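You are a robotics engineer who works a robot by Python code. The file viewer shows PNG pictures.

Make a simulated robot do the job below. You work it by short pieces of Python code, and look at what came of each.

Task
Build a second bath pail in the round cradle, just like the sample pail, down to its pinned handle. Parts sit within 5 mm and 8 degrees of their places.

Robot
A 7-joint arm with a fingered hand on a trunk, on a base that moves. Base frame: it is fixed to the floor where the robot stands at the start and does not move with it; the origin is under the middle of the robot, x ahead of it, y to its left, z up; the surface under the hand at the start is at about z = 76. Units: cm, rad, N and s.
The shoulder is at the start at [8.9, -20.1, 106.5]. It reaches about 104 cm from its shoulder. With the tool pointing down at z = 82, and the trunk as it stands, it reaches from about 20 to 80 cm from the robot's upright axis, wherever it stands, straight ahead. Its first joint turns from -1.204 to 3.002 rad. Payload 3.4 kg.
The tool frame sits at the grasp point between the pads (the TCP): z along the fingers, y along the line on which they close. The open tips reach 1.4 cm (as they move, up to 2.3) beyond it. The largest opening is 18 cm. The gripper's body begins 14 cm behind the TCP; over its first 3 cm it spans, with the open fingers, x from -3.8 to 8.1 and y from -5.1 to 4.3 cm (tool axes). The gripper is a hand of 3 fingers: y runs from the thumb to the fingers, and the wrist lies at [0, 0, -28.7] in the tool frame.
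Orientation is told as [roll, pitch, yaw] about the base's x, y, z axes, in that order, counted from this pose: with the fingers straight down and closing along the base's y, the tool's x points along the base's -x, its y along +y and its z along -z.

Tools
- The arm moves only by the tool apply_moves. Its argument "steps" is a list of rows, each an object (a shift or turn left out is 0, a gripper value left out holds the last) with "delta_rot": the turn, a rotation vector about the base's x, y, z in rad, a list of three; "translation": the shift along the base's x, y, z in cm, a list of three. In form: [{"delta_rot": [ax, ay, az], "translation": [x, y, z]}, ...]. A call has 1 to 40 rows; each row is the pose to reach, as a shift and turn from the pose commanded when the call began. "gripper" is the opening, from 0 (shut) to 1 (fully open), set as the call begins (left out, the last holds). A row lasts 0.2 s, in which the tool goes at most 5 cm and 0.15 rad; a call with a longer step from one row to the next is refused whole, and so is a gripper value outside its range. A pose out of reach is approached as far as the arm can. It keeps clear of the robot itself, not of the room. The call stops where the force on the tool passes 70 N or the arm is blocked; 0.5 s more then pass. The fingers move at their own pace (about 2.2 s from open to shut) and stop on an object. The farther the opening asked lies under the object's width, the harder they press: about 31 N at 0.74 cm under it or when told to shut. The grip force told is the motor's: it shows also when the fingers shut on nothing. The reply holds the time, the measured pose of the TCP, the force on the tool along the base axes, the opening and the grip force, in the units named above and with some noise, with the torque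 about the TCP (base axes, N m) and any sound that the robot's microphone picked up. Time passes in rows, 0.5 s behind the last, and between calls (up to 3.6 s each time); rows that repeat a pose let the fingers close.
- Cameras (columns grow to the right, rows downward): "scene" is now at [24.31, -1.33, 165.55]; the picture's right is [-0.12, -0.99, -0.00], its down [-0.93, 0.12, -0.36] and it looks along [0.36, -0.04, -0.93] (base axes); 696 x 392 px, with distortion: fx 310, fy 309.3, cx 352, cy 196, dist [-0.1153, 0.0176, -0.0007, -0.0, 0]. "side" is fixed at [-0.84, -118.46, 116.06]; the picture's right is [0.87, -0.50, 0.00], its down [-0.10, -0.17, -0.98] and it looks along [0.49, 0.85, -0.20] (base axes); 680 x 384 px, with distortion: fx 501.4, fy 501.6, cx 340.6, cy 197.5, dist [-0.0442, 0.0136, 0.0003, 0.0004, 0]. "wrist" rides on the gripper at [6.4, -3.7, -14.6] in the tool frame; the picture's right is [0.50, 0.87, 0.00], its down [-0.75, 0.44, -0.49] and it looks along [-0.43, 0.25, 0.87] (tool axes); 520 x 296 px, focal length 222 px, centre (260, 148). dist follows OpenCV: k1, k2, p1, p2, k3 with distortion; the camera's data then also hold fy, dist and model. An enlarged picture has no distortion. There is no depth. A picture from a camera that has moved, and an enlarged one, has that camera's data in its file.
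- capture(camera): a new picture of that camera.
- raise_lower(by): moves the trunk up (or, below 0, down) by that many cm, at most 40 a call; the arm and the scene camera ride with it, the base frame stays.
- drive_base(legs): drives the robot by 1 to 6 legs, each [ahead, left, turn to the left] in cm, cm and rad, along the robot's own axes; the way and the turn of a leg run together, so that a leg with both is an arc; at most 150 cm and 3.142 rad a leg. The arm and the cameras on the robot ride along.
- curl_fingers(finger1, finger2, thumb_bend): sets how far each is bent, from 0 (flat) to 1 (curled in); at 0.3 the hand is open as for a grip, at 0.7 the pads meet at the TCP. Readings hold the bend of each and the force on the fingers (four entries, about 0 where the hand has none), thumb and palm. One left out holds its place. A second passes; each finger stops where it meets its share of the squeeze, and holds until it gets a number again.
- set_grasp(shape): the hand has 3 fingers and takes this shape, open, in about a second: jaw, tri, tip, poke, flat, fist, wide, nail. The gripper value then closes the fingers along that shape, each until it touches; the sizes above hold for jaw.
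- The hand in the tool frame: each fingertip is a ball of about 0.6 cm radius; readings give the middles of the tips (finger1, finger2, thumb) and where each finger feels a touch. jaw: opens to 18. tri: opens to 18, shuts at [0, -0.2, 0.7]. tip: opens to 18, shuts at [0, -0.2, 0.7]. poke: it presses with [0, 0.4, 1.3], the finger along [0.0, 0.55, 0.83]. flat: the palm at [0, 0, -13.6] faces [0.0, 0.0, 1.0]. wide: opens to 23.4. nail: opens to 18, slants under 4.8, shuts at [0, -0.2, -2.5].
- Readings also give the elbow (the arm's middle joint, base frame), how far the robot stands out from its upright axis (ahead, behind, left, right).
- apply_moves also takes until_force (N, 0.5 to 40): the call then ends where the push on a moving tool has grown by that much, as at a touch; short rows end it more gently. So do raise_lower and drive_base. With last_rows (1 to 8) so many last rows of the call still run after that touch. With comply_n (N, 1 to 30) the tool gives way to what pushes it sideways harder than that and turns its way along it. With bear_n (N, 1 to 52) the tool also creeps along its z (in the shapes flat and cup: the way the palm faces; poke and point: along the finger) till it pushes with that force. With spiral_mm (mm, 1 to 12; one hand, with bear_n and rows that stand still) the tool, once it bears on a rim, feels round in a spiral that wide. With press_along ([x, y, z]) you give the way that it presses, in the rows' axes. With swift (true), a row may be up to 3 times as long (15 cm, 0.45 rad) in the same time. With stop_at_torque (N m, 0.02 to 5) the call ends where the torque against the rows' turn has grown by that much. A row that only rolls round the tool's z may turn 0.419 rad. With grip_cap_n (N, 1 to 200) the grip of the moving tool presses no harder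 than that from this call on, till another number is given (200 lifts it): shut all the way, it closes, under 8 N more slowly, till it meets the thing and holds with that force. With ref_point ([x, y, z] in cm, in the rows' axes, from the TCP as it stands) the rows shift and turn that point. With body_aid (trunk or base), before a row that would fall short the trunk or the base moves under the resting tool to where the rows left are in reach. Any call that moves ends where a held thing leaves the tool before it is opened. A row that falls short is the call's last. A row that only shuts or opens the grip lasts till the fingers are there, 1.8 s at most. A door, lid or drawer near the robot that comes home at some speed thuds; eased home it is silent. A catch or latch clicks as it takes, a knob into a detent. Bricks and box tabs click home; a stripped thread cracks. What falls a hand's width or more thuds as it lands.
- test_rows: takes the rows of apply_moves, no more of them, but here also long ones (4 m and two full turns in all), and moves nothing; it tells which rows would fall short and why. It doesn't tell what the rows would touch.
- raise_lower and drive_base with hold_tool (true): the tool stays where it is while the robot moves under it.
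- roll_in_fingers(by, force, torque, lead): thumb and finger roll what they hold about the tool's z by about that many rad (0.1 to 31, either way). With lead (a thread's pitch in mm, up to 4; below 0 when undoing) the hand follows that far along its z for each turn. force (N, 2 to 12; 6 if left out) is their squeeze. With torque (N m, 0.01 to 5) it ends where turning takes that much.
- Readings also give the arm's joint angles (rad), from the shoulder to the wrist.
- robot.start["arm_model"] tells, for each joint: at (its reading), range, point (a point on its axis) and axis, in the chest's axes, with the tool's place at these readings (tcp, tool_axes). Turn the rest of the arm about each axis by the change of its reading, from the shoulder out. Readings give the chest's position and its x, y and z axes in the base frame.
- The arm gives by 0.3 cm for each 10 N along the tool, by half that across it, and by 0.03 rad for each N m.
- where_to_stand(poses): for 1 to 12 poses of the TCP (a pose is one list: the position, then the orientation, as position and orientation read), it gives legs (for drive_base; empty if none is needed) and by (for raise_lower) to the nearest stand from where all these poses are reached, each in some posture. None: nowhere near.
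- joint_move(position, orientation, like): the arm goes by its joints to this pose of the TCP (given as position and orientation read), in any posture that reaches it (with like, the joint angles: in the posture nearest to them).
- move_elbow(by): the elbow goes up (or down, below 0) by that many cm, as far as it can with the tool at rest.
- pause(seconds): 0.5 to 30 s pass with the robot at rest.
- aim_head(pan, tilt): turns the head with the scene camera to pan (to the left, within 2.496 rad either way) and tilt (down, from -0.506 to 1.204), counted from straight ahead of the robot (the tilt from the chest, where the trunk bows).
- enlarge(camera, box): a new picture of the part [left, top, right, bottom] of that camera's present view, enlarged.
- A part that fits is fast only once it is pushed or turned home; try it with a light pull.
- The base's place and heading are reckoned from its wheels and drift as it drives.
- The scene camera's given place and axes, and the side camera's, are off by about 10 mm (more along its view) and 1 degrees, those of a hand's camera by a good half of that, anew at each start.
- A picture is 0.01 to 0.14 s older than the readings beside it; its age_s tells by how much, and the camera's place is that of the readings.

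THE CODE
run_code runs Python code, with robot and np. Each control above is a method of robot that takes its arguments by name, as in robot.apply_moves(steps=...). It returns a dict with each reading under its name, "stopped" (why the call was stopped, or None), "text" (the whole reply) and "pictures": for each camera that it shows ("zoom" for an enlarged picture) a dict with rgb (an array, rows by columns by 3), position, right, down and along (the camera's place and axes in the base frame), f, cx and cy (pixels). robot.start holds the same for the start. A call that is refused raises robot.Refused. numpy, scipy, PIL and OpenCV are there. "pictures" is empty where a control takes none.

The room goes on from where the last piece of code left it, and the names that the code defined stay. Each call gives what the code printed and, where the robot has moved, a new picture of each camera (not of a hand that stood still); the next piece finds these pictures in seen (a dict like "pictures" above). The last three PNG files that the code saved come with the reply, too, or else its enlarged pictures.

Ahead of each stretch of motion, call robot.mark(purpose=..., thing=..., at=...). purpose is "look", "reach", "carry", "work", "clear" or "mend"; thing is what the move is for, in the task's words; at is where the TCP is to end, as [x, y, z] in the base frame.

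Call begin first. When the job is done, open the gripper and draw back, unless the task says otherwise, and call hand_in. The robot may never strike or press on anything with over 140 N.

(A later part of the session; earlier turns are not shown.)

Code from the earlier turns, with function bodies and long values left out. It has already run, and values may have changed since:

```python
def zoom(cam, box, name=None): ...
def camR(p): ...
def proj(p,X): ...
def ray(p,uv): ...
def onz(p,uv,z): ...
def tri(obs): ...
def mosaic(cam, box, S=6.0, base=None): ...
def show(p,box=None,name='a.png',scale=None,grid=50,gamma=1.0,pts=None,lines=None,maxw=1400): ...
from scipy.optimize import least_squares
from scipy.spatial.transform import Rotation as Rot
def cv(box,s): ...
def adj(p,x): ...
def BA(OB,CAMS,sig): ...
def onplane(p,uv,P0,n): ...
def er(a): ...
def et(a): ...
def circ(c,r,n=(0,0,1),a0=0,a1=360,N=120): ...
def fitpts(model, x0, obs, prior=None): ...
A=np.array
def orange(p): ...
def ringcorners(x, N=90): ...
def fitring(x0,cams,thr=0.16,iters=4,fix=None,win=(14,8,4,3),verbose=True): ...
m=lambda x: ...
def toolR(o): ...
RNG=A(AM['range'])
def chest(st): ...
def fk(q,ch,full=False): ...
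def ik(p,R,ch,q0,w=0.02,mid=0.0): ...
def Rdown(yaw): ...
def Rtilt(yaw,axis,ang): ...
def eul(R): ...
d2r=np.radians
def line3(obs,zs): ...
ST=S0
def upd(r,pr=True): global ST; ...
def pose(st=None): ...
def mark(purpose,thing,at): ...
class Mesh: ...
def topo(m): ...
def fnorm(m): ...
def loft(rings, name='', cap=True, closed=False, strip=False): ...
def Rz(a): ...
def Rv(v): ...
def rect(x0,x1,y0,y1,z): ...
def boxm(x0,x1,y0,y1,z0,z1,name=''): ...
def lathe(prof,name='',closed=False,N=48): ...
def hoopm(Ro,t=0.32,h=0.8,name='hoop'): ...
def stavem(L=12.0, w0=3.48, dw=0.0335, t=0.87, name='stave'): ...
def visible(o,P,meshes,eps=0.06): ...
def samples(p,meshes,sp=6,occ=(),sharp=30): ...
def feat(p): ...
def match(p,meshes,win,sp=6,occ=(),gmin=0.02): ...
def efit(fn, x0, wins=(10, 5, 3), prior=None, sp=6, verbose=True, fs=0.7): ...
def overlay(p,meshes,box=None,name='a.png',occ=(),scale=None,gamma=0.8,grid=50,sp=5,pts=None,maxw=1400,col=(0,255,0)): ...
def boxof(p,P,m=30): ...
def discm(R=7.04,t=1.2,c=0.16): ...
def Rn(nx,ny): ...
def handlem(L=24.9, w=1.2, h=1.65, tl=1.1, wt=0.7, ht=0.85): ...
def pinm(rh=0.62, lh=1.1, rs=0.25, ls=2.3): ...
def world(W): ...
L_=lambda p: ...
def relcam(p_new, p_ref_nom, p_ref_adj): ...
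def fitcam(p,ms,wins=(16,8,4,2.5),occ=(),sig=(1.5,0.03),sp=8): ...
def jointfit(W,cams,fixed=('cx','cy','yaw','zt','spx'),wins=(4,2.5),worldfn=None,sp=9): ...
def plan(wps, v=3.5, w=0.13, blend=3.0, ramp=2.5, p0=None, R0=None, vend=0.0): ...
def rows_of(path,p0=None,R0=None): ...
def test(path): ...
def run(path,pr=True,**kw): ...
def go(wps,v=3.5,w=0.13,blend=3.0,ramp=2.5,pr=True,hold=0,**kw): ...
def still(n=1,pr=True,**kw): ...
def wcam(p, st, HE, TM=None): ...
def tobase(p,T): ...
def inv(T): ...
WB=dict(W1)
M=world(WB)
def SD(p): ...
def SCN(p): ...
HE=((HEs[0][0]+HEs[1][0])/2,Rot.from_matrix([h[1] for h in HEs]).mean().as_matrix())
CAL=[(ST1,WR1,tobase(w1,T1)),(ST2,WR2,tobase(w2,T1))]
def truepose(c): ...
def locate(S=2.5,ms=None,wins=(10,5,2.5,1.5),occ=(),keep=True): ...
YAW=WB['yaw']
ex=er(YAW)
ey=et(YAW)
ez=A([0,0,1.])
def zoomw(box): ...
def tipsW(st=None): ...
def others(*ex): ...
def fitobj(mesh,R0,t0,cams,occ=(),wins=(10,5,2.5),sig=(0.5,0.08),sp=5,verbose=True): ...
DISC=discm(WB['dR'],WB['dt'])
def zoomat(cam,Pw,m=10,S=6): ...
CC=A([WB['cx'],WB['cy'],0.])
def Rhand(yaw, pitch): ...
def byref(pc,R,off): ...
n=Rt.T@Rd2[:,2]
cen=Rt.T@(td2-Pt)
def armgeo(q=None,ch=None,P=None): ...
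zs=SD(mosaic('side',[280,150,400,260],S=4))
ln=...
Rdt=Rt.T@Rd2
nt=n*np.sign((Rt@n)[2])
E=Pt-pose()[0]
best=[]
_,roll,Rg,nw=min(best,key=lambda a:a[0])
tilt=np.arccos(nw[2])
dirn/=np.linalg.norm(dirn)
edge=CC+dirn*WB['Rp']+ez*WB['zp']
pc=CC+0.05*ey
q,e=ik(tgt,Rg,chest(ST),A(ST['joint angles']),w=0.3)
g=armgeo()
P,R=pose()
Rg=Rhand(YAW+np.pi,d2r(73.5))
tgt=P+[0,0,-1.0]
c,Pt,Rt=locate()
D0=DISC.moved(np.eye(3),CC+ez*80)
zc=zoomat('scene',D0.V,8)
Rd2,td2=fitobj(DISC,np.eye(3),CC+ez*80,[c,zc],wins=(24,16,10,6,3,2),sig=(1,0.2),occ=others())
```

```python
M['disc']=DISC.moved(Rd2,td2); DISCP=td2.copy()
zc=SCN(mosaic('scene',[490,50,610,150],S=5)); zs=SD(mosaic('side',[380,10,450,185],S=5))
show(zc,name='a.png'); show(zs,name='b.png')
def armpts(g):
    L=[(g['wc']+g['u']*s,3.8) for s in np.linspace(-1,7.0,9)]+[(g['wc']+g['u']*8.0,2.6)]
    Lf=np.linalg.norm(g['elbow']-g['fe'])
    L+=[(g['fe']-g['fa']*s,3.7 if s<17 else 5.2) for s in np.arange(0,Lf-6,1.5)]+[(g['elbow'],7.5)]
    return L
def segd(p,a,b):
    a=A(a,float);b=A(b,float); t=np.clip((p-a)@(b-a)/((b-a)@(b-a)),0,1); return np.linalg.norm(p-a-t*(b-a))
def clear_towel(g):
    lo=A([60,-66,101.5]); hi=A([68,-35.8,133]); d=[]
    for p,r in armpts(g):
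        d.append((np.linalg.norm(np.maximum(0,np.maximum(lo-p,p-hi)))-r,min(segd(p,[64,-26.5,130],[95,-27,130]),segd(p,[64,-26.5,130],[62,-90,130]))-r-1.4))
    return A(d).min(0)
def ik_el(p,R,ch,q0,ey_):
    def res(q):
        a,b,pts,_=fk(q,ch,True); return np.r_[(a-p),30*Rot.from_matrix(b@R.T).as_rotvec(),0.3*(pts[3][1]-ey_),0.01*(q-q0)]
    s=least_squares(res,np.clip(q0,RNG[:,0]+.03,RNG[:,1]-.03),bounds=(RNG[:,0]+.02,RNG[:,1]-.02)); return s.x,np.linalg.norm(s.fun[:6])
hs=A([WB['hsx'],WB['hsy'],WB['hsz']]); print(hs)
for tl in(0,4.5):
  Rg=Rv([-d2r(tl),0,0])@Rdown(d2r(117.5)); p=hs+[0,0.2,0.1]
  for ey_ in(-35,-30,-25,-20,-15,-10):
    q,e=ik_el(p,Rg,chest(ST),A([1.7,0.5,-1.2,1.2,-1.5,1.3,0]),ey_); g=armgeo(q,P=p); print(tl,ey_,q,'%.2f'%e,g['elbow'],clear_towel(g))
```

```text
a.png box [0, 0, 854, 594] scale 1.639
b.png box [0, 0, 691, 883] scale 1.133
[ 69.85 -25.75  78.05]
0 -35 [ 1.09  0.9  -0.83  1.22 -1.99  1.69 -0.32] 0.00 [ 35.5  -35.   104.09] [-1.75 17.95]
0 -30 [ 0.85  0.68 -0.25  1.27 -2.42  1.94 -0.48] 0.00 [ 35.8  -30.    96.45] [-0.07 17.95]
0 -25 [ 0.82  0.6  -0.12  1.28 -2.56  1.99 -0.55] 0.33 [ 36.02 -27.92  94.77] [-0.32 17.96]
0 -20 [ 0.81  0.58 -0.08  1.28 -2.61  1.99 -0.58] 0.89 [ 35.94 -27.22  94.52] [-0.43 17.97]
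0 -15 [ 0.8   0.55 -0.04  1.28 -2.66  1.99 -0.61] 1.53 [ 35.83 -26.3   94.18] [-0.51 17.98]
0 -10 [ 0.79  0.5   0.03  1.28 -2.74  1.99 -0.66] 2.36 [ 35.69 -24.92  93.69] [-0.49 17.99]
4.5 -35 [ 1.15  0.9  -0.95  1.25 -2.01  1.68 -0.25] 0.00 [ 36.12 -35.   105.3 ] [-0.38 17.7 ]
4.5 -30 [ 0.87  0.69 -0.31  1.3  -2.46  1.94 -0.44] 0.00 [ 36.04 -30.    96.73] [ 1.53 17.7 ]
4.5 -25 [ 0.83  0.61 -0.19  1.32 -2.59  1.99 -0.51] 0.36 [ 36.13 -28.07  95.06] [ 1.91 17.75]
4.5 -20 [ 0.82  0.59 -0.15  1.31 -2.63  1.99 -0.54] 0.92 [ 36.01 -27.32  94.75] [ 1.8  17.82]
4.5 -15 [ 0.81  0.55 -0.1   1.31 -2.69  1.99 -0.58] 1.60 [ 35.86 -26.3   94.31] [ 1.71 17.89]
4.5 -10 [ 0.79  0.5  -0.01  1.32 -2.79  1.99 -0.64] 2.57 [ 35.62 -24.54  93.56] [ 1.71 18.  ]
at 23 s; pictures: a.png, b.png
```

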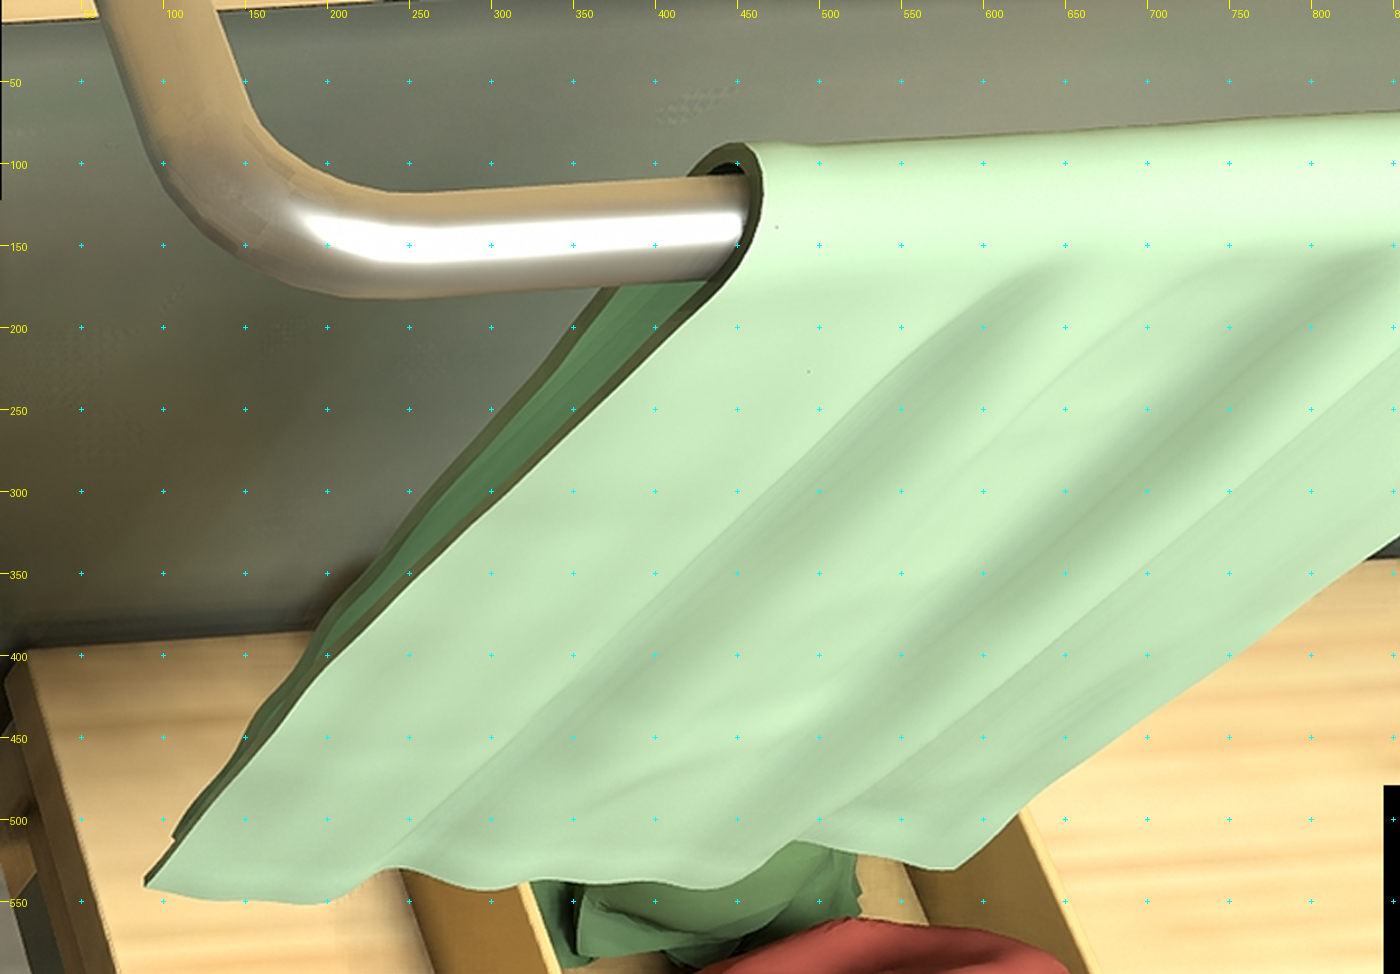

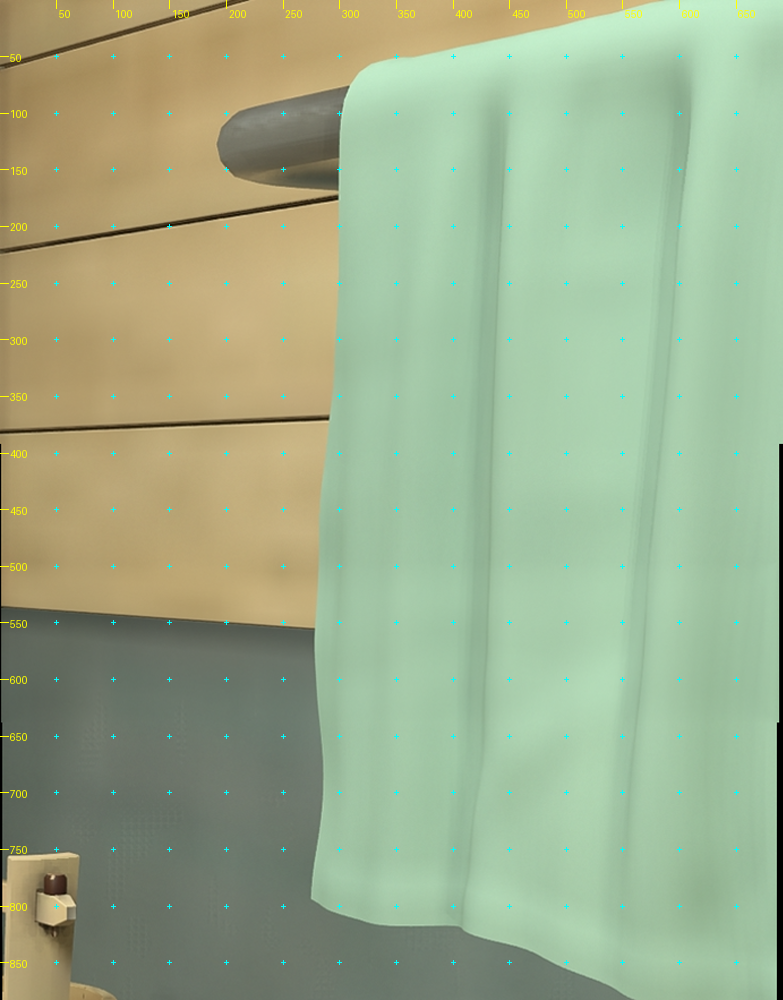

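```python
u_=cv([0,0],1400/854); v_=cv([0,0],1000/883)
print(tri([(zc,u_(145,885)),(zs,v_(312,899))]), tri([(zc,u_(745,265)),(zs,v_(341,125))]))
for z in(103,105,107): print(onz(zc,u_(172,837),z))
for z in(110,115,120): print(onz(zc,u_(320,620),z))
for tl in(0,4.5):
  Rg=Rv([-d2r(tl),0,0])@Rdown(d2r(117.5)); p=hs+[0,0.2,0.1]
  for ey_ in(-35,-30,-25,-20,-15,-10):
    q,e=ik_el(p,Rg,chest(ST),A([1.8,0.8,-2.2,1.2,-0.8,1.2,0]),ey_); g=armgeo(q,P=p); print(tl,ey_,q,'%.2f'%e,g['elbow'],clear_towel(g))
```

```text
(array([ 61.73, -35.45, 102.57]), [0.03349230599561749, 0.03349230599562153]) (array([ 61.11, -36.88, 129.86]), [0.41499771914906153, 0.4149977191490616])
[ 63.24 -36.68 103.  ]
[ 62.09 -35.36 105.  ]
[ 60.94 -34.05 107.  ]
[ 66.47 -39.21 110.  ]
[ 63.05 -35.39 115.  ]
[ 59.63 -31.56 120.  ]
0 -35 [ 1.91  0.9  -2.3   1.21 -1.21  1.14 -0.3 ] 0.00 [ 38.28 -35.   120.66] [-1.93 11.33]
0 -30 [ 2.02  0.82 -2.55  1.21 -1.03  1.04 -0.35] 0.30 [ 39.44 -33.26 123.57] [-1.3   9.58]
0 -25 [ 2.01  0.8  -2.55  1.2  -1.02  1.05 -0.35] 0.73 [ 39.7  -32.9  123.52] [-1.11  9.46]
0 -20 [ 2.01  0.78 -2.55  1.18 -1.01  1.06 -0.36] 1.17 [ 39.97 -32.53 123.45] [-0.9   9.34]
0 -15 [ 2.    0.77 -2.55  1.16 -1.    1.07 -0.36] 1.62 [ 40.23 -32.15 123.37] [-0.65  9.23]
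0 -10 [ 1.99  0.75 -2.55  1.13 -0.99  1.09 -0.37] 2.08 [ 40.49 -31.75 123.26] [-0.54  9.14]
4.5 -35 [ 1.84  0.91 -2.14  1.23 -1.4   1.23 -0.2 ] 0.00 [ 38.49 -35.   119.16] [-0.65 11.74]
4.5 -30 [ 2.03  0.78 -2.55  1.24 -1.12  1.05 -0.26] 0.22 [ 40.15 -32.38 124.13] [-0.08  8.84]
4.5 -25 [ 2.02  0.77 -2.55  1.22 -1.11  1.06 -0.26] 0.66 [ 40.41 -32.03 124.08] [-0.04  8.72]
4.5 -20 [ 2.02  0.75 -2.55  1.2  -1.1   1.07 -0.27] 1.10 [ 40.67 -31.66 124.02] [0.03 8.61]
4.5 -15 [ 2.01  0.74 -2.55  1.18 -1.09  1.08 -0.27] 1.56 [ 40.93 -31.28 123.94] [0.13 8.5 ]
4.5 -10 [ 2.    0.72 -2.55  1.16 -1.08  1.09 -0.27] 2.02 [ 41.18 -30.88 123.84] [0.26 8.4 ]
at 23 s; pictures: none, as the robot has not moved
```

```python
sn=SCN(seen['scene'])
print('wall foot',[onz(sn,uv,0) for uv in[(272,275),(273,330),(274,385)]])
cp,cR=chest(ST)
for dx_,dy_ in((0,8),(0,12),(0,16),(4,12),(4,16)):
 for tl in(0,4.5):
  Rg=Rv([-d2r(tl),0,0])@Rdown(d2r(117.5)); p=hs+[0,0.2,0.1]; out=[]
  for q0 in([1.2,0.8,-1.0,1.2,-1.9,1.6,0],[1.6,0.8,-1.6,1.2,-1.5,1.4,0],[1.9,0.8,-2.2,1.2,-1.2,1.2,0]):
    ch=(cp+[dx_,dy_,0],cR); q,e=ik(p,Rg,ch,A(q0),w=0.05); g=armgeo(q,ch,P=p); out.append('%s j4 %.2f cl %.1f'%(g['elbow'].round(0),q[3],clear_towel(g)[0]))
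  print(dx_,dy_,tl,out)
z=SCN(mosaic('scene',[180,200,440,392],S=2.6)); show(z,name='a.png',gamma=0.7)
```

```text
wall foot [array([48.11, 52.64,  0.  ]), array([18.58, 53.58,  0.  ]), array([-8.86, 54.79,  0.  ])]
0 8 0 ['[ 34. -29. 107.] j4 1.06 cl -0.1', '[ 35. -30. 113.] j4 1.05 cl -0.3', '[ 36. -29. 119.] j4 1.06 cl -0.1']
0 8 4.5 ['[ 35. -29. 107.] j4 1.11 cl 1.6', '[ 35. -30. 114.] j4 1.10 cl 1.4', '[ 37. -28. 120.] j4 1.11 cl 1.8']
0 12 0 ['[ 34. -25. 108.] j4 0.96 cl -0.3', '[ 35. -26. 113.] j4 0.95 cl -0.3', '[ 36. -25. 118.] j4 0.97 cl -0.3']
0 12 4.5 ['[ 34. -25. 108.] j4 1.02 cl 1.9', '[ 35. -26. 114.] j4 1.01 cl 2.0', '[ 36. -25. 119.] j4 1.02 cl 2.0']
0 16 0 ['[ 34. -21. 108.] j4 0.84 cl -0.4', '[ 35. -22. 113.] j4 0.83 cl -0.4', '[ 36. -21. 117.] j4 0.85 cl -0.4']
0 16 4.5 ['[ 34. -21. 108.] j4 0.92 cl 1.9', '[ 35. -22. 114.] j4 0.90 cl 1.9', '[ 36. -21. 118.] j4 0.91 cl 1.9']
4 12 0 ['[ 34. -28. 108.] j4 1.14 cl -0.2', '[ 35. -28. 114.] j4 1.14 cl -0.1', '[ 36. -28. 119.] j4 1.15 cl -0.2']
4 12 4.5 ['[ 34. -28. 108.] j4 1.20 cl 2.0', '[ 35. -28. 114.] j4 1.19 cl 1.8', '[ 37. -27. 120.] j4 1.19 cl 2.1']
4 16 0 ['[ 34. -24. 108.] j4 1.04 cl -0.4', '[ 35. -24. 114.] j4 1.03 cl -0.4', '[ 36. -24. 118.] j4 1.04 cl -0.4']
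4 16 4.5 ['[ 34. -24. 109.] j4 1.10 cl 1.9', '[ 35. -24. 114.] j4 1.09 cl 1.9', '[ 36. -24. 119.] j4 1.10 cl 1.9']
a.png box [0, 0, 789, 550] scale 1.774
at 23 s; pictures: a.png
```

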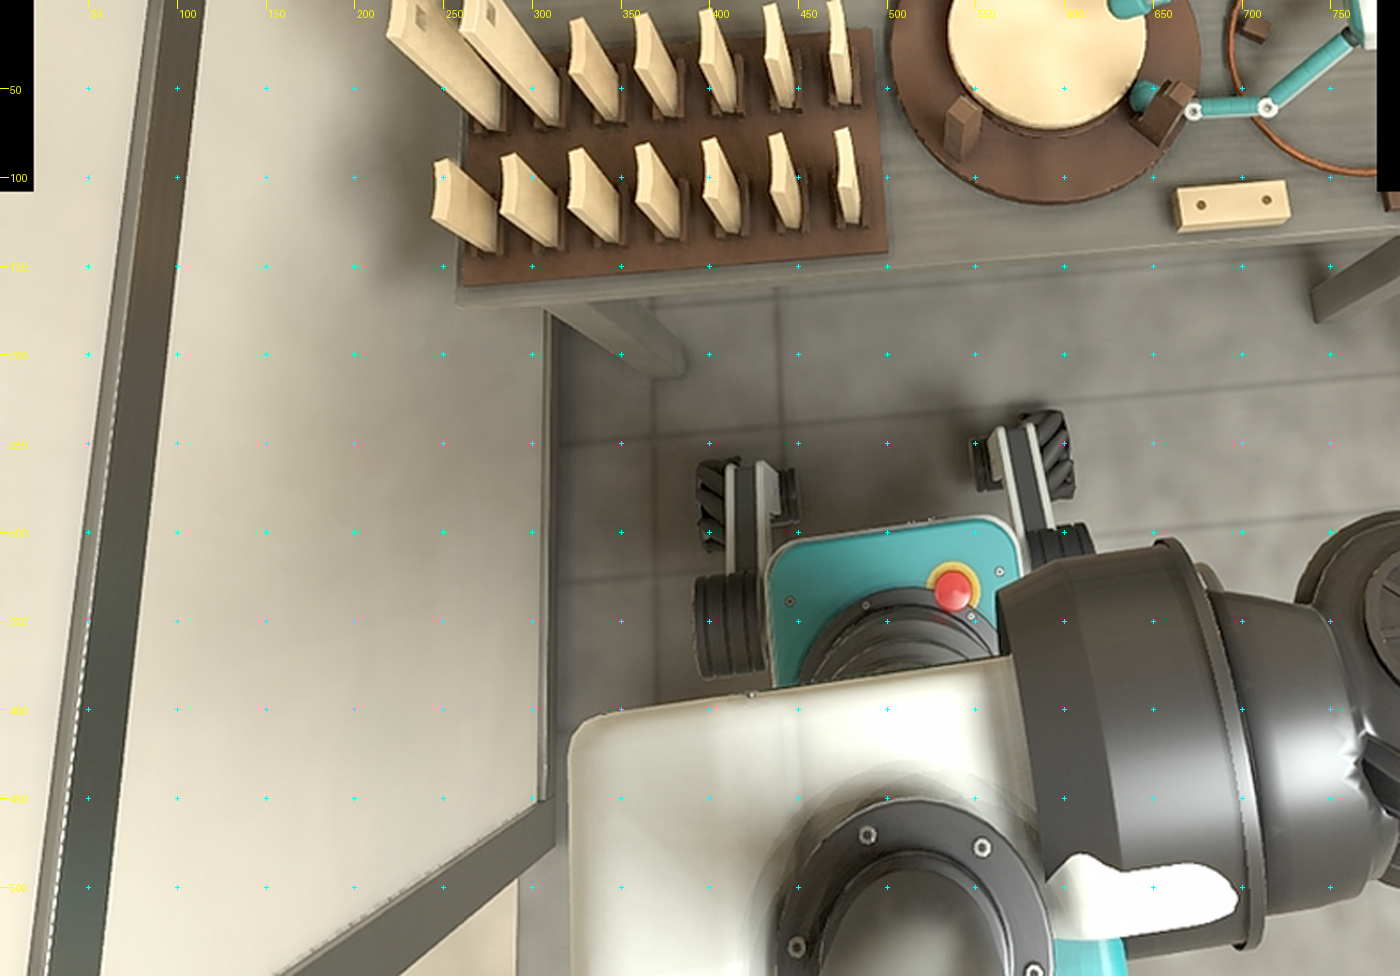

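```python
P,R=pose()
wps=[(P-ey*2.5+[0,0,0.6],R,1.5),(P-ey*5+[0,0,3],Rhand(YAW+np.pi,d2r(68))),([53.5,-15.5,88.5],Rhand(d2r(160),d2r(38))),([54,-18,92],Rv([-d2r(4.5),0,0])@Rdown(d2r(135)))]
path=plan(wps,v=3,w=0.12,blend=2.5); test(path)
q=A(ST['joint angles'])
for p,R_ in path[::2]:
    q,e=ik(p,R_,chest(ST),q,w=0.3); g=armgeo(q,P=p); print(p,g['wc'],g['elbow'],clear_towel(g),'low %.1f'%(g['wc'][2]+9.8*g['u'][2]-3.8*np.sqrt(1-g['u'][2]**2)))
```

```text
18 rows: every row is in reach
fingertips at the last pose, as now bent (base frame): [[55.1, -22.5, 91.6], [49.6, -16.9, 91.1], [57.4, -14.8, 91.0]]
[52.87 -8.93 81.3 ] [ 51.67 -36.45  89.34] [ 22.62 -43.16 109.92] [ 9.97 36.33] low 79.7
[ 52.77 -11.08  82.05] [ 51.58 -38.5   90.43] [ 21.89 -43.45 110.54] [ 9.13 35.28] low 80.7
[ 52.82 -13.93  84.99] [ 50.5  -39.31  98.19] [ 18.2  -44.52 113.4 ] [ 5.56 28.28] low 88.1
[ 53.13 -14.65  86.61] [ 48.73 -36.61 104.56] [ 15.37 -44.92 115.  ] [ 7.23 23.53] low 94.6
[ 53.44 -15.37  88.21] [ 47.6  -32.86 110.21] [ 14.38 -44.99 115.78] [ 8.13 19.96] low 101.2
[ 53.61 -16.06  89.28] [ 47.98 -28.68 114.44] [ 16.18 -44.88 115.94] [ 6.06 17.08] low 107.3
[ 53.75 -16.73  90.22] [ 49.37 -24.22 117.58] [ 19.93 -44.35 116.17] [ 5.34 12.32] low 112.3
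[ 53.88 -17.4   91.16] [ 51.53 -19.66 119.68] [ 24.77 -43.09 116.83] [7.54 8.22] low 115.7
[ 53.98 -17.92  91.89] [ 53.66 -16.23 120.54] [ 28.69 -41.54 117.57] [8.76 6.67] low 117.3
at 23 s; pictures: scene, wrist, side
```

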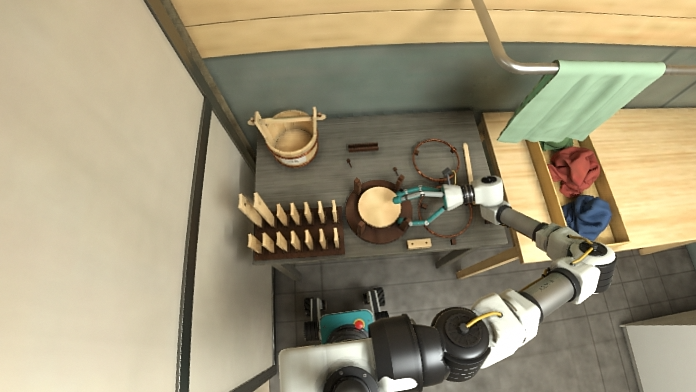

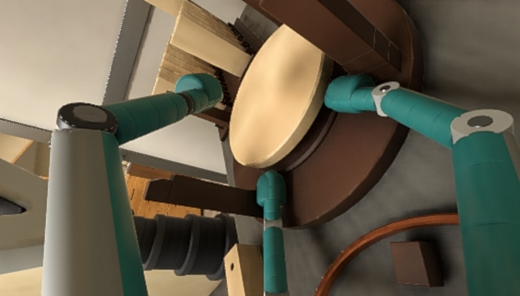

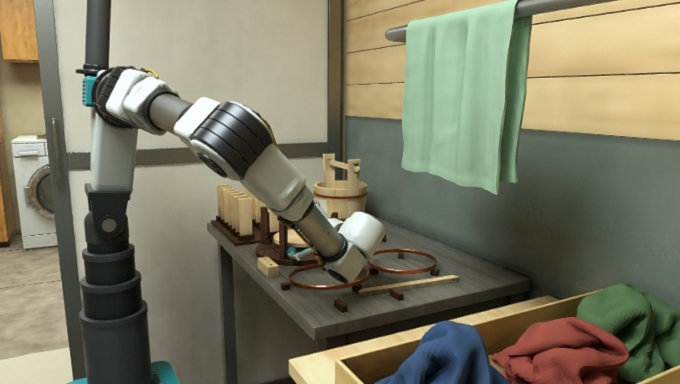

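```python
mark('clear','bottom disc of the pail',path[-1][0])
r=run(path)
mark('reach','lower hoop',path[-1][0])
r=upd(robot.drive_base(legs=[[0,8,0]],hold_tool=True)); print(r['robot x, y, heading'],r['stands out'])
c,Pt,Rt=locate()
overlay(c,others(),name='a.png')
```

```text
t 27.0 stop None 
 pos [53.98, -18.09, 92.06] ori [0.056, 0.059, 2.357] F [0.8, -0.3, -0.3] M [0.04, 0.0, 0.01] w 7.93 gf 0.0 
 tips [[4.03, 2.32, 0.62], [-4.02, 2.25, 0.68], [-0.06, -4.63, 0.72]] ff [0.1, 0.0, 0.1, 0.0, 0.0, 0.1] 
 q [1.719, 1.213, -1.51, 1.927, -1.583, 1.721, -0.075] elbow [29.31, -40.92, 117.95]
 extra {"joints allow a turn about the tool's z of": [2.967, -2.793]}
t 29.1 stop None 
 pos [54.07, -17.95, 91.83] ori [0.056, 0.059, 2.359] F [-0.8, -0.5, 0.4] M [0.0, -0.01, 0.0] w 7.93 gf 0.1 
 tips [[4.03, 2.32, 0.62], [-4.02, 2.25, 0.68], [-0.06, -4.63, 0.72]] ff [0.1, 0.1, 0.0, 0.1, 0.1, 0.1] 
 q [1.7, 1.354, -1.485, 1.845, -1.611, 1.719, -0.3] elbow [24.56, -34.96, 117.39]
[7.69, 22.03, 0.002] [55.8, 27.5, 25.1, 64.6]
n [1555] med 0.36 in1px 0.86
true-reported [0.3  0.11 0.23] [0.03 0.07 0.07]
a.png box [0, 0, 1300, 740] scale 1.077
at 29 s; pictures: scene, wrist, side, a.png
```

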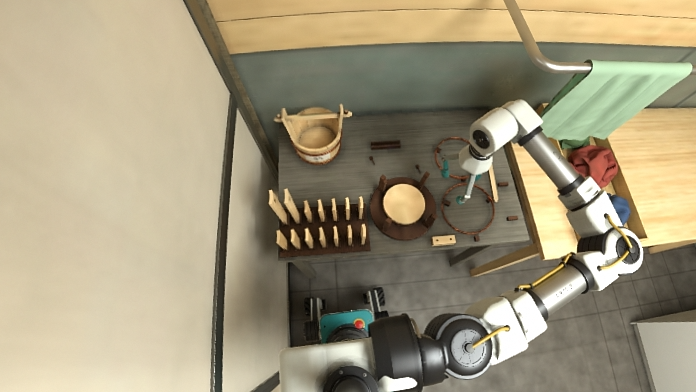

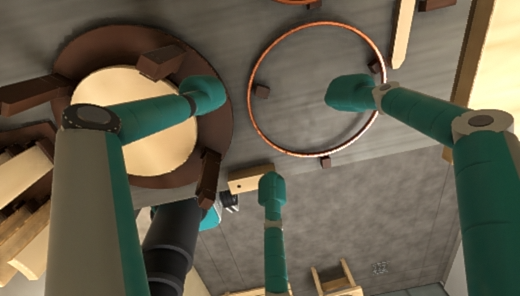

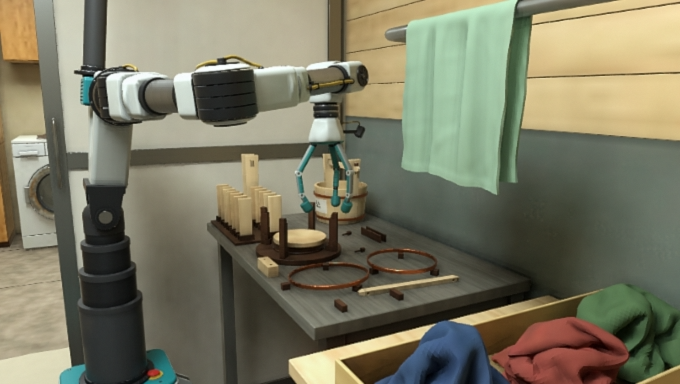

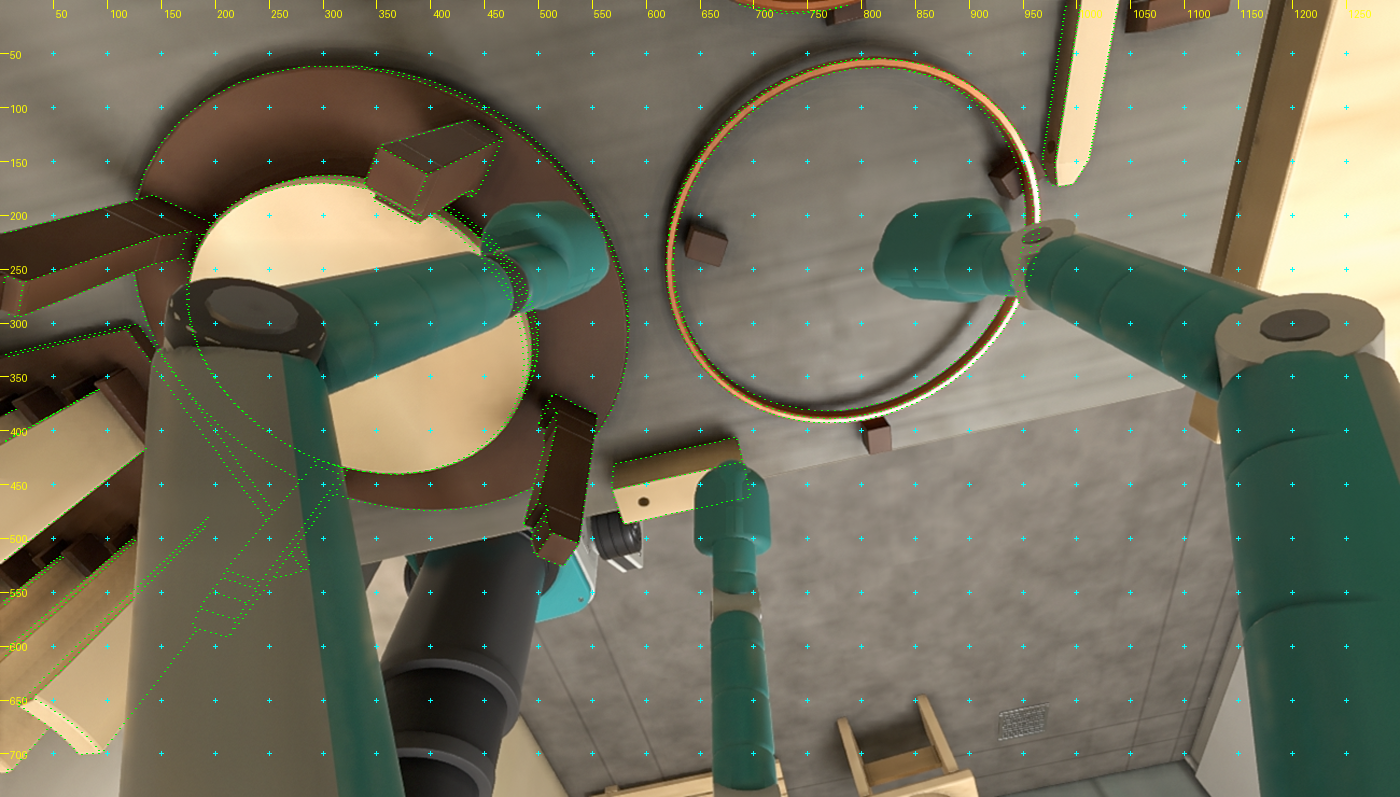

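```python
src4=r'''
def fingerpts(tips):
    out=[]
    for k,(t,a) in enumerate(zip(tips,np.radians([30,150,270]))):
        t=np.array(t,float); d=er(a); r=t@d
        k1=np.interp(r,[0,3.1,6,9.6,12.5],[5.9,6.7,7.2,7.6,8.8]); k2=np.interp(r,[0,3.1,6,9.6,12.5],[3.0,5.1,7.2,9.3,11.3])
        z1=np.interp(r,[0,9.6,12.5],[-7.0,-7.6,-8.6]); z2=np.interp(r,[0,3.1,9.6,12.5],[-1.9,-2.2,-2.8,-4.2])
        out.append(np.array([3.0*d+[0,0,-13.6],k1*d+[0,0,z1],k2*d+[0,0,z2],t]))
    return out
def cylm(a,b,r,N=8):
    a=np.array(a,float); b=np.array(b,float); n=(b-a)/np.linalg.norm(b-a); u=np.cross(n,[0.3,0.5,0.8]); u/=np.linalg.norm(u); v=np.cross(n,u); t=np.arange(N)*2*np.pi/N
    ring=r*(np.outer(np.cos(t),u)+np.outer(np.sin(t),v)); m=loft([a+ring,b+ring]); m.use=False; return m
def handocc(P=None,R=None,tips=None):
    if P is None: P,R=pose()
    ms=[]
    for f,a in zip(fingerpts(tips or ST['fingertips']),np.radians([30,150,270])):
        for i in range(3):
            d=(f[i+1]-f[i])/np.linalg.norm(f[i+1]-f[i]); ms.append(cylm(f[i]-0.7*d,f[i+1]+0.5*d,[1.15,1.05,0.8][i]).moved(R,P))
        o=er(a)-d*(er(a)@d); o/=np.linalg.norm(o); ms.append(cylm(f[3]+0.55*o-1.9*d,f[3]+0.55*o+0.4*d,1.3).moved(R,P))
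    ms.append(cylm([0,0,-13.4],[0,0,-33],4.2).moved(R,P))
    return ms
def armocc():
    g=armgeo(); return [cylm(g['wc']-g['u']*4,g['wc']+g['u']*10,4.3),cylm(g['fe'],g['fe']-g['fa']*20,4.2),cylm(g['fe']-g['fa']*16,g['elbow']-g['fa']*5,7),cylm(g['elbow'],g['pts'][1],6.5),cylm(pose()[0]+pose()[1]@HE[0]+[0,0,2.5],pose()[0]+pose()[1]@HE[0]-[0,0,2.5],2.8)]
def locate(S=2.5,ms=None,wins=(10,5,2.5,1.5),occ=(),keep=True,pr=True):
    global ERR,ERRR
    nom=mosaic('wrist',[0,0,520,296],S=S); P,R=pose(); c=wcam(nom,ST,HE); c['position']=c['position']+ERR; ms=ms or list(M.values()); feat(c)
    occ=[m.moved(np.eye(3),ERR) for m in list(occ)+handocc()[:-1]]
    x=efit(lambda x:[(adj(c,x),ms,occ)],np.zeros(6),wins,prior=lambda x:np.r_[x[:3]/0.3,x[3:]/0.005],sp=6,verbose=pr); c=adj(c,x)
    Pt,Rt=truepose(c); ERR=Pt-P; ERRR=Rt@R.T
    if pr: print('true-reported',Pt-P,np.degrees(Rot.from_matrix(Rt@R.T).as_rotvec()))
    if keep: CAL.append((ST,{k:v for k,v in nom.items() if k!='rgb'},{k:v for k,v in c.items() if k not in('rgb','_f','_bad')}))
    return c,Pt,Rt
def checkarm(path,step=2):
    q=np.array(ST['joint angles']); worst=np.array([99.,99.])
    for p,R_ in path[step-1::step]+[path[-1]]:
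        q,e=ik(p,R_,chest(ST),q,w=0.3); g=armgeo(q,P=p); worst=np.minimum(worst,clear_towel(g))
    print('towel/rail clearance',worst,'end q',q,'elbow',g['elbow'])
'''
open('tools4.py','w').write(src4); exec(src4)
ERR=A([0.25,0.1,0.05]); ERRR=np.eye(3)
RgS=Rv([-d2r(4.5),0,0])@Rdown(d2r(117.5))
tipsOpen=A([[8.31,4.8,0.72],[-8.31,4.8,0.72],[0,-9.6,0.72]])*A([9.04/9.6,9.04/9.6,1])
zt_=(tipsOpen@RgS.T)[:,2]; print(zt_)
gS=A([hs[0],hs[1]+0.05,78.12-zt_.max()]); print(gS,gS[2]+zt_)
path=plan([([64.5,-22.5,90.5],RgS),(gS+[0,0.3,7]-ERR,RgS),(gS+[0,0.3,3.5]-ERR,RgS)],v=3,blend=4); test(path); checkarm(path); print(A([p for p,_ in path]))
```

```text
[-0.01 -1.1  -1.05]
[ 69.85 -25.7   78.13] [78.12 77.03 77.08]
10 rows: every row is in reach
fingertips at the last pose, as now bent (base frame): [[69.5, -30.3, 81.4], [65.8, -23.2, 80.8], [73.7, -23.5, 80.9]]
towel/rail clearance [1.37 4.82] end q [ 1.54  1.04 -1.54  1.13 -1.68  1.49 -0.39] elbow [ 34.71 -29.69 114.04]
[[ 54.7  -18.22  91.75]
 [ 56.38 -18.96  91.54]
 [ 58.95 -20.08  91.21]
 [ 61.64 -21.25  90.86]
 [ 64.25 -22.44  90.21]
 [ 66.36 -23.59  88.52]
 [ 68.22 -24.69  86.51]
 [ 69.44 -25.41  84.1 ]
 [ 69.59 -25.5   82.27]
 [ 69.6  -25.5   81.58]]
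at 29 s; pictures: scene, wrist, side
```

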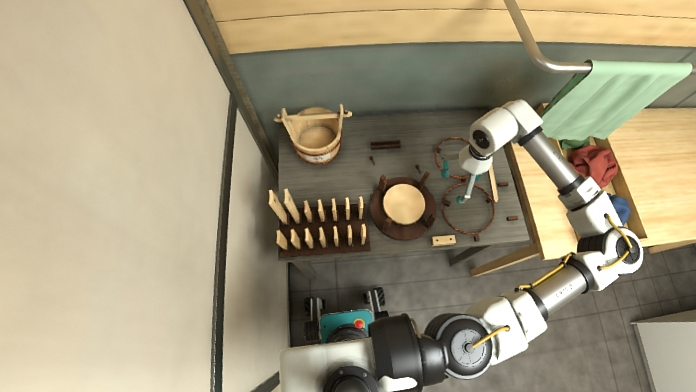

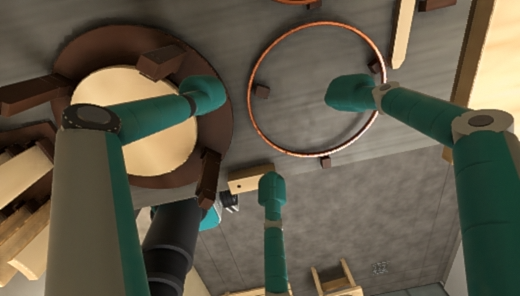

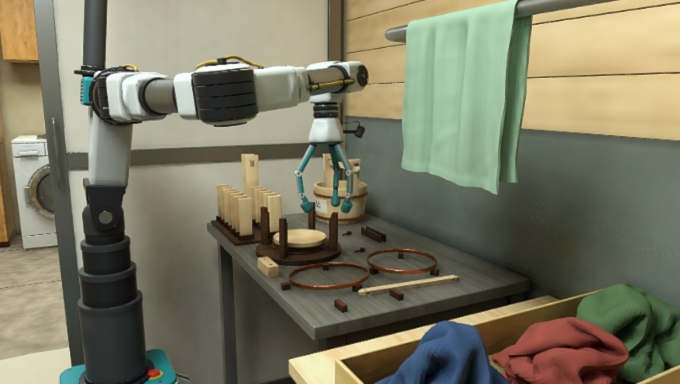

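```python
path=plan([([64.5,-22.0,90.5],RgS),(gS+[0,0.9,7]-ERR,RgS),(gS+[0,0.8,3.2]-ERR,RgS)],v=3,blend=4)
mark('reach','lower hoop',gS)
r=run(path,gripper=1.0); print(clear_towel(armgeo()))
c,Pt,Rt=locate()
HOOPS=hoopm(WB['RD']); HOOPL=hoopm(WB['RU'])
Rh,th=fitobj(HOOPS,np.eye(3),hs,[c],occ=handocc(Pt,Rt)[:-1],sig=(0.1,0.005)); print(th,Rh[:,2])
overlay(c,others(),name='a.png',occ=handocc(Pt,Rt)[:-1])
z=SCN(mosaic('scene',[460,70,600,190],S=5)); show(z,name='b.png')
```

```text
t 32.0 stop None 
 pos [69.55, -25.2, 81.41] ori [0.041, 0.07, 2.056] F [0.3, -0.1, 0.8] M [0.02, 0.0, 0.0] w 17.99 gf 0.1 
 tips [[8.37, 4.78, 0.84], [-8.27, 4.77, 0.83], [-0.04, -9.63, 0.69]] ff [0.1, 0.0, 0.0, 0.0, 0.0, 0.0] 
 q [1.555, 1.052, -1.543, 1.171, -1.681, 1.494, -0.356] elbow [34.6, -29.65, 114.2]
 extra {"joints allow a turn about the tool's z of": [3.316, -2.618]}
[ 1.56 13.62]
n [1229] med 0.44 in1px 0.78
true-reported [0.24 0.28 0.12] [ 0.07 -0.06  0.08]
n [721] med 0.63 in1px 0.62
[ 69.92 -25.71  78.05] [0.01 0.01 1.  ]
a.png box [0, 0, 1300, 740] scale 1.077
b.png box [0, 0, 823, 678] scale 1.475
at 32 s; pictures: scene, wrist, side, a.png, b.png
```

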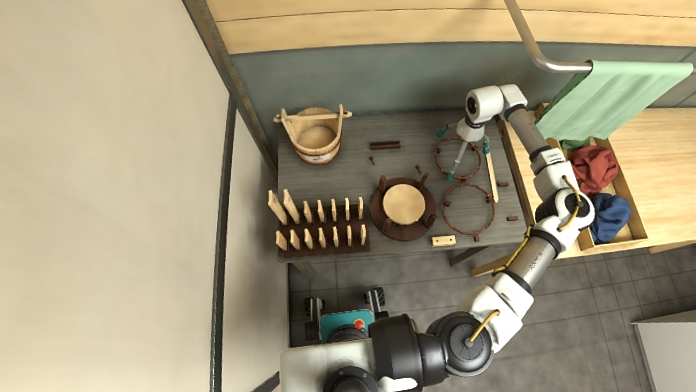

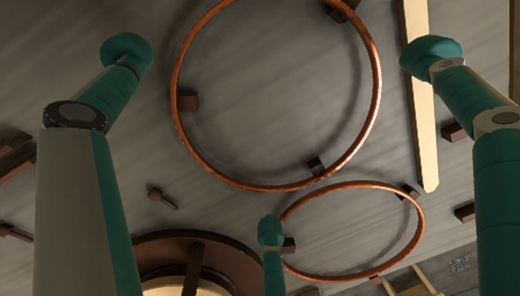

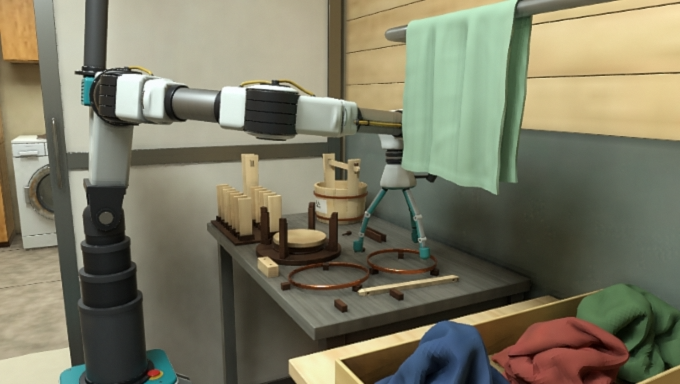

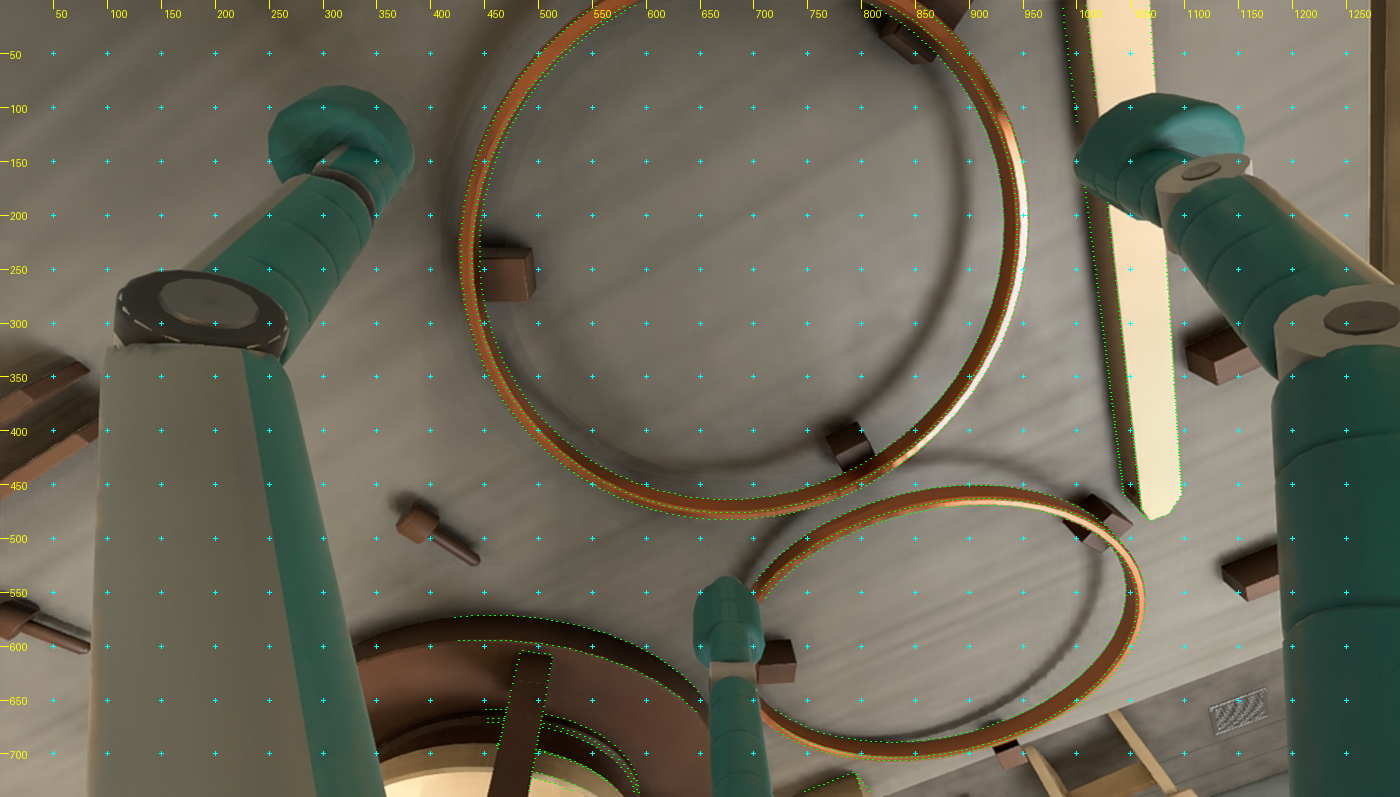

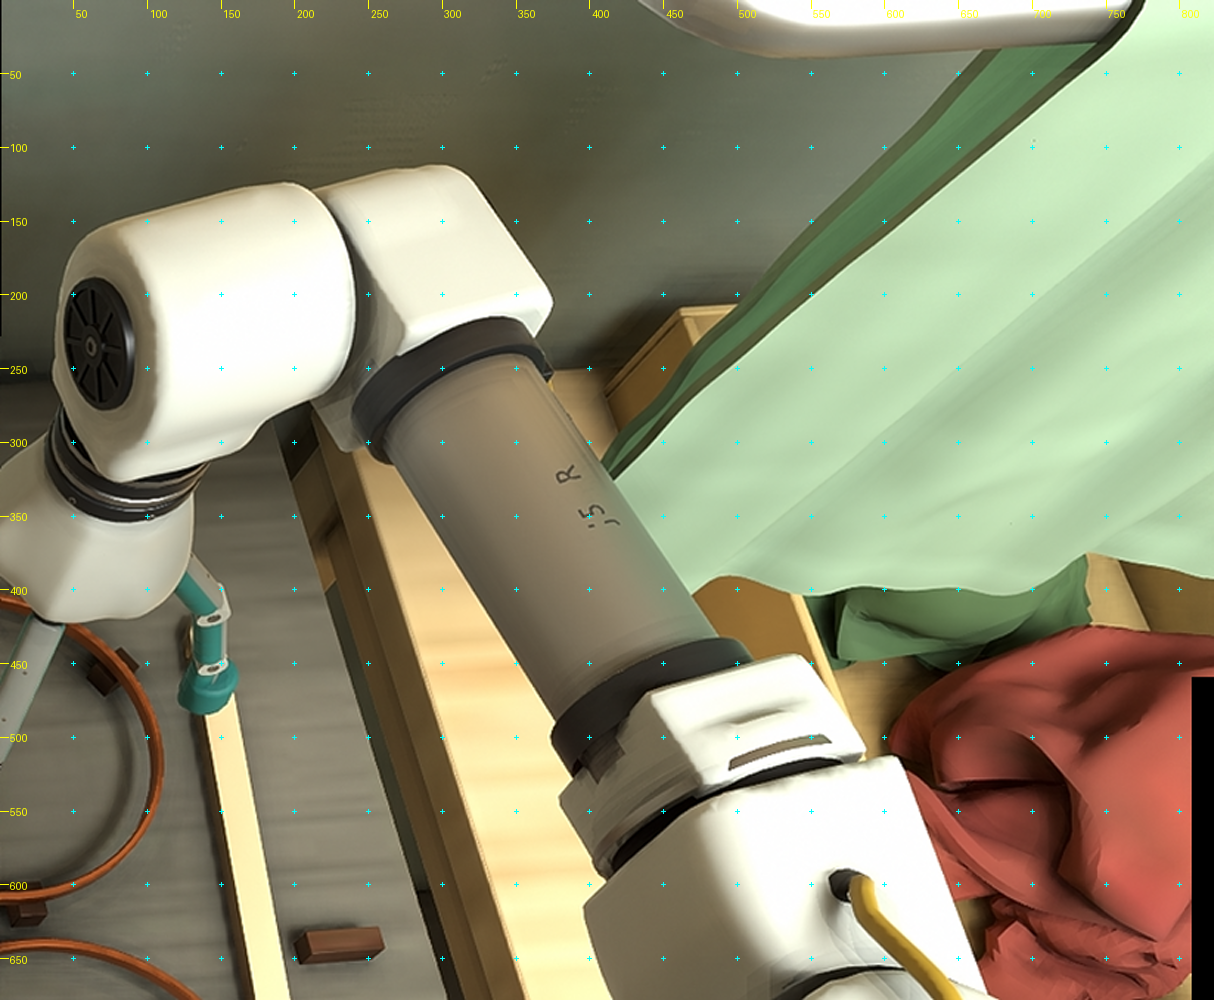

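```python
tgt=A([th[0]-0.02,th[1]+0.15,78.22])-ERR
mark('reach','lower hoop',tgt)
r=go([(tgt+[0,0,1.5],RgS),(tgt,RgS)],v=1.2,blend=1,ramp=1.5,grip_cap_n=8)
print(tipsW()+ERR, np.linalg.norm((tipsW()+ERR-th)[:,:2],axis=1))
if r['stopped'] is None and max(r['finger forces'])<1 and np.linalg.norm(r['wrist_force'])<3:
    r=still(1,gripper=0.0,grip_cap_n=8)
    c,Pt,Rt=locate(ms=others('hoopS'))
    Rh,th=fitobj(HOOPS,np.eye(3),hs,[c],occ=handocc(Pt,Rt)[:-1],sig=(0.2,0.02)); print(th,Rh[:,2]); print(tipsW()+ERR-th,np.linalg.norm((tipsW()+ERR-th)[:,:2],axis=1))
    overlay(c,[HOOPS.moved(Rh,th)],name='a.png')
```

```text
t 34.0 stop None 
 pos [69.65, -25.68, 78.19] ori [0.033, 0.072, 2.047] F [0.0, -0.1, 0.1] M [0.04, 0.02, -0.02] w 17.99 gf 0.0 
 tips [[8.37, 4.78, 0.84], [-8.27, 4.77, 0.83], [-0.04, -9.63, 0.69]] ff [0.0, 0.1, 0.1, 0.0, 0.0, 0.0] 
 q [1.501, 1.047, -1.546, 1.143, -1.684, 1.429, -0.363] elbow [34.68, -29.83, 113.08]
 extra {"joints allow a turn about the tool's z of": [3.316, -2.618]}
[[ 69.47 -35.07  78.23]
 [ 61.87 -20.31  77.05]
 [ 78.44 -21.03  77.3 ]] [9.37 9.69 9.72]
t 35.4 stop None 
 pos [69.64, -25.69, 78.2] ori [0.033, 0.072, 2.047] F [-0.8, -0.6, 0.1] M [0.02, 0.07, 0.01] w 16.77 gf 8.5 
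 tips [[7.77, 4.5, 0.85], [-7.67, 4.53, 0.84], [-0.01, -8.81, 0.84]] ff [7.4, 7.3, 0.0, 0.1, 7.5, 0.1] 
 q [1.501, 1.045, -1.545, 1.141, -1.684, 1.431, -0.365] elbow [34.68, -29.83, 113.08]
 extra {'mean force': [0.04, 0.12, 0.15], 'touch': [[7.48, 4.3, 0.7], [-7.38, 4.34, 0.23], [0.01, -8.25, -0.23]], "joints allow a turn about the tool's z of": [3.316, -2.618]}
n [409] med 0.25 in1px 0.81
true-reported [0.27 0.14 0.18] [-0.03 -0.08  0.11]
n [777] med 0.88 in1px 0.56
[ 69.82 -25.66  78.08] [ 0.01 -0.    1.  ]
[[-0.35 -8.89  0.16]
 [-7.44  4.78 -0.94]
 [ 7.93  4.07 -0.83]] [8.9  8.84 8.91]
a.png box [0, 0, 1300, 740] scale 1.077
at 35 s; pictures: scene, wrist, side, a.png
```

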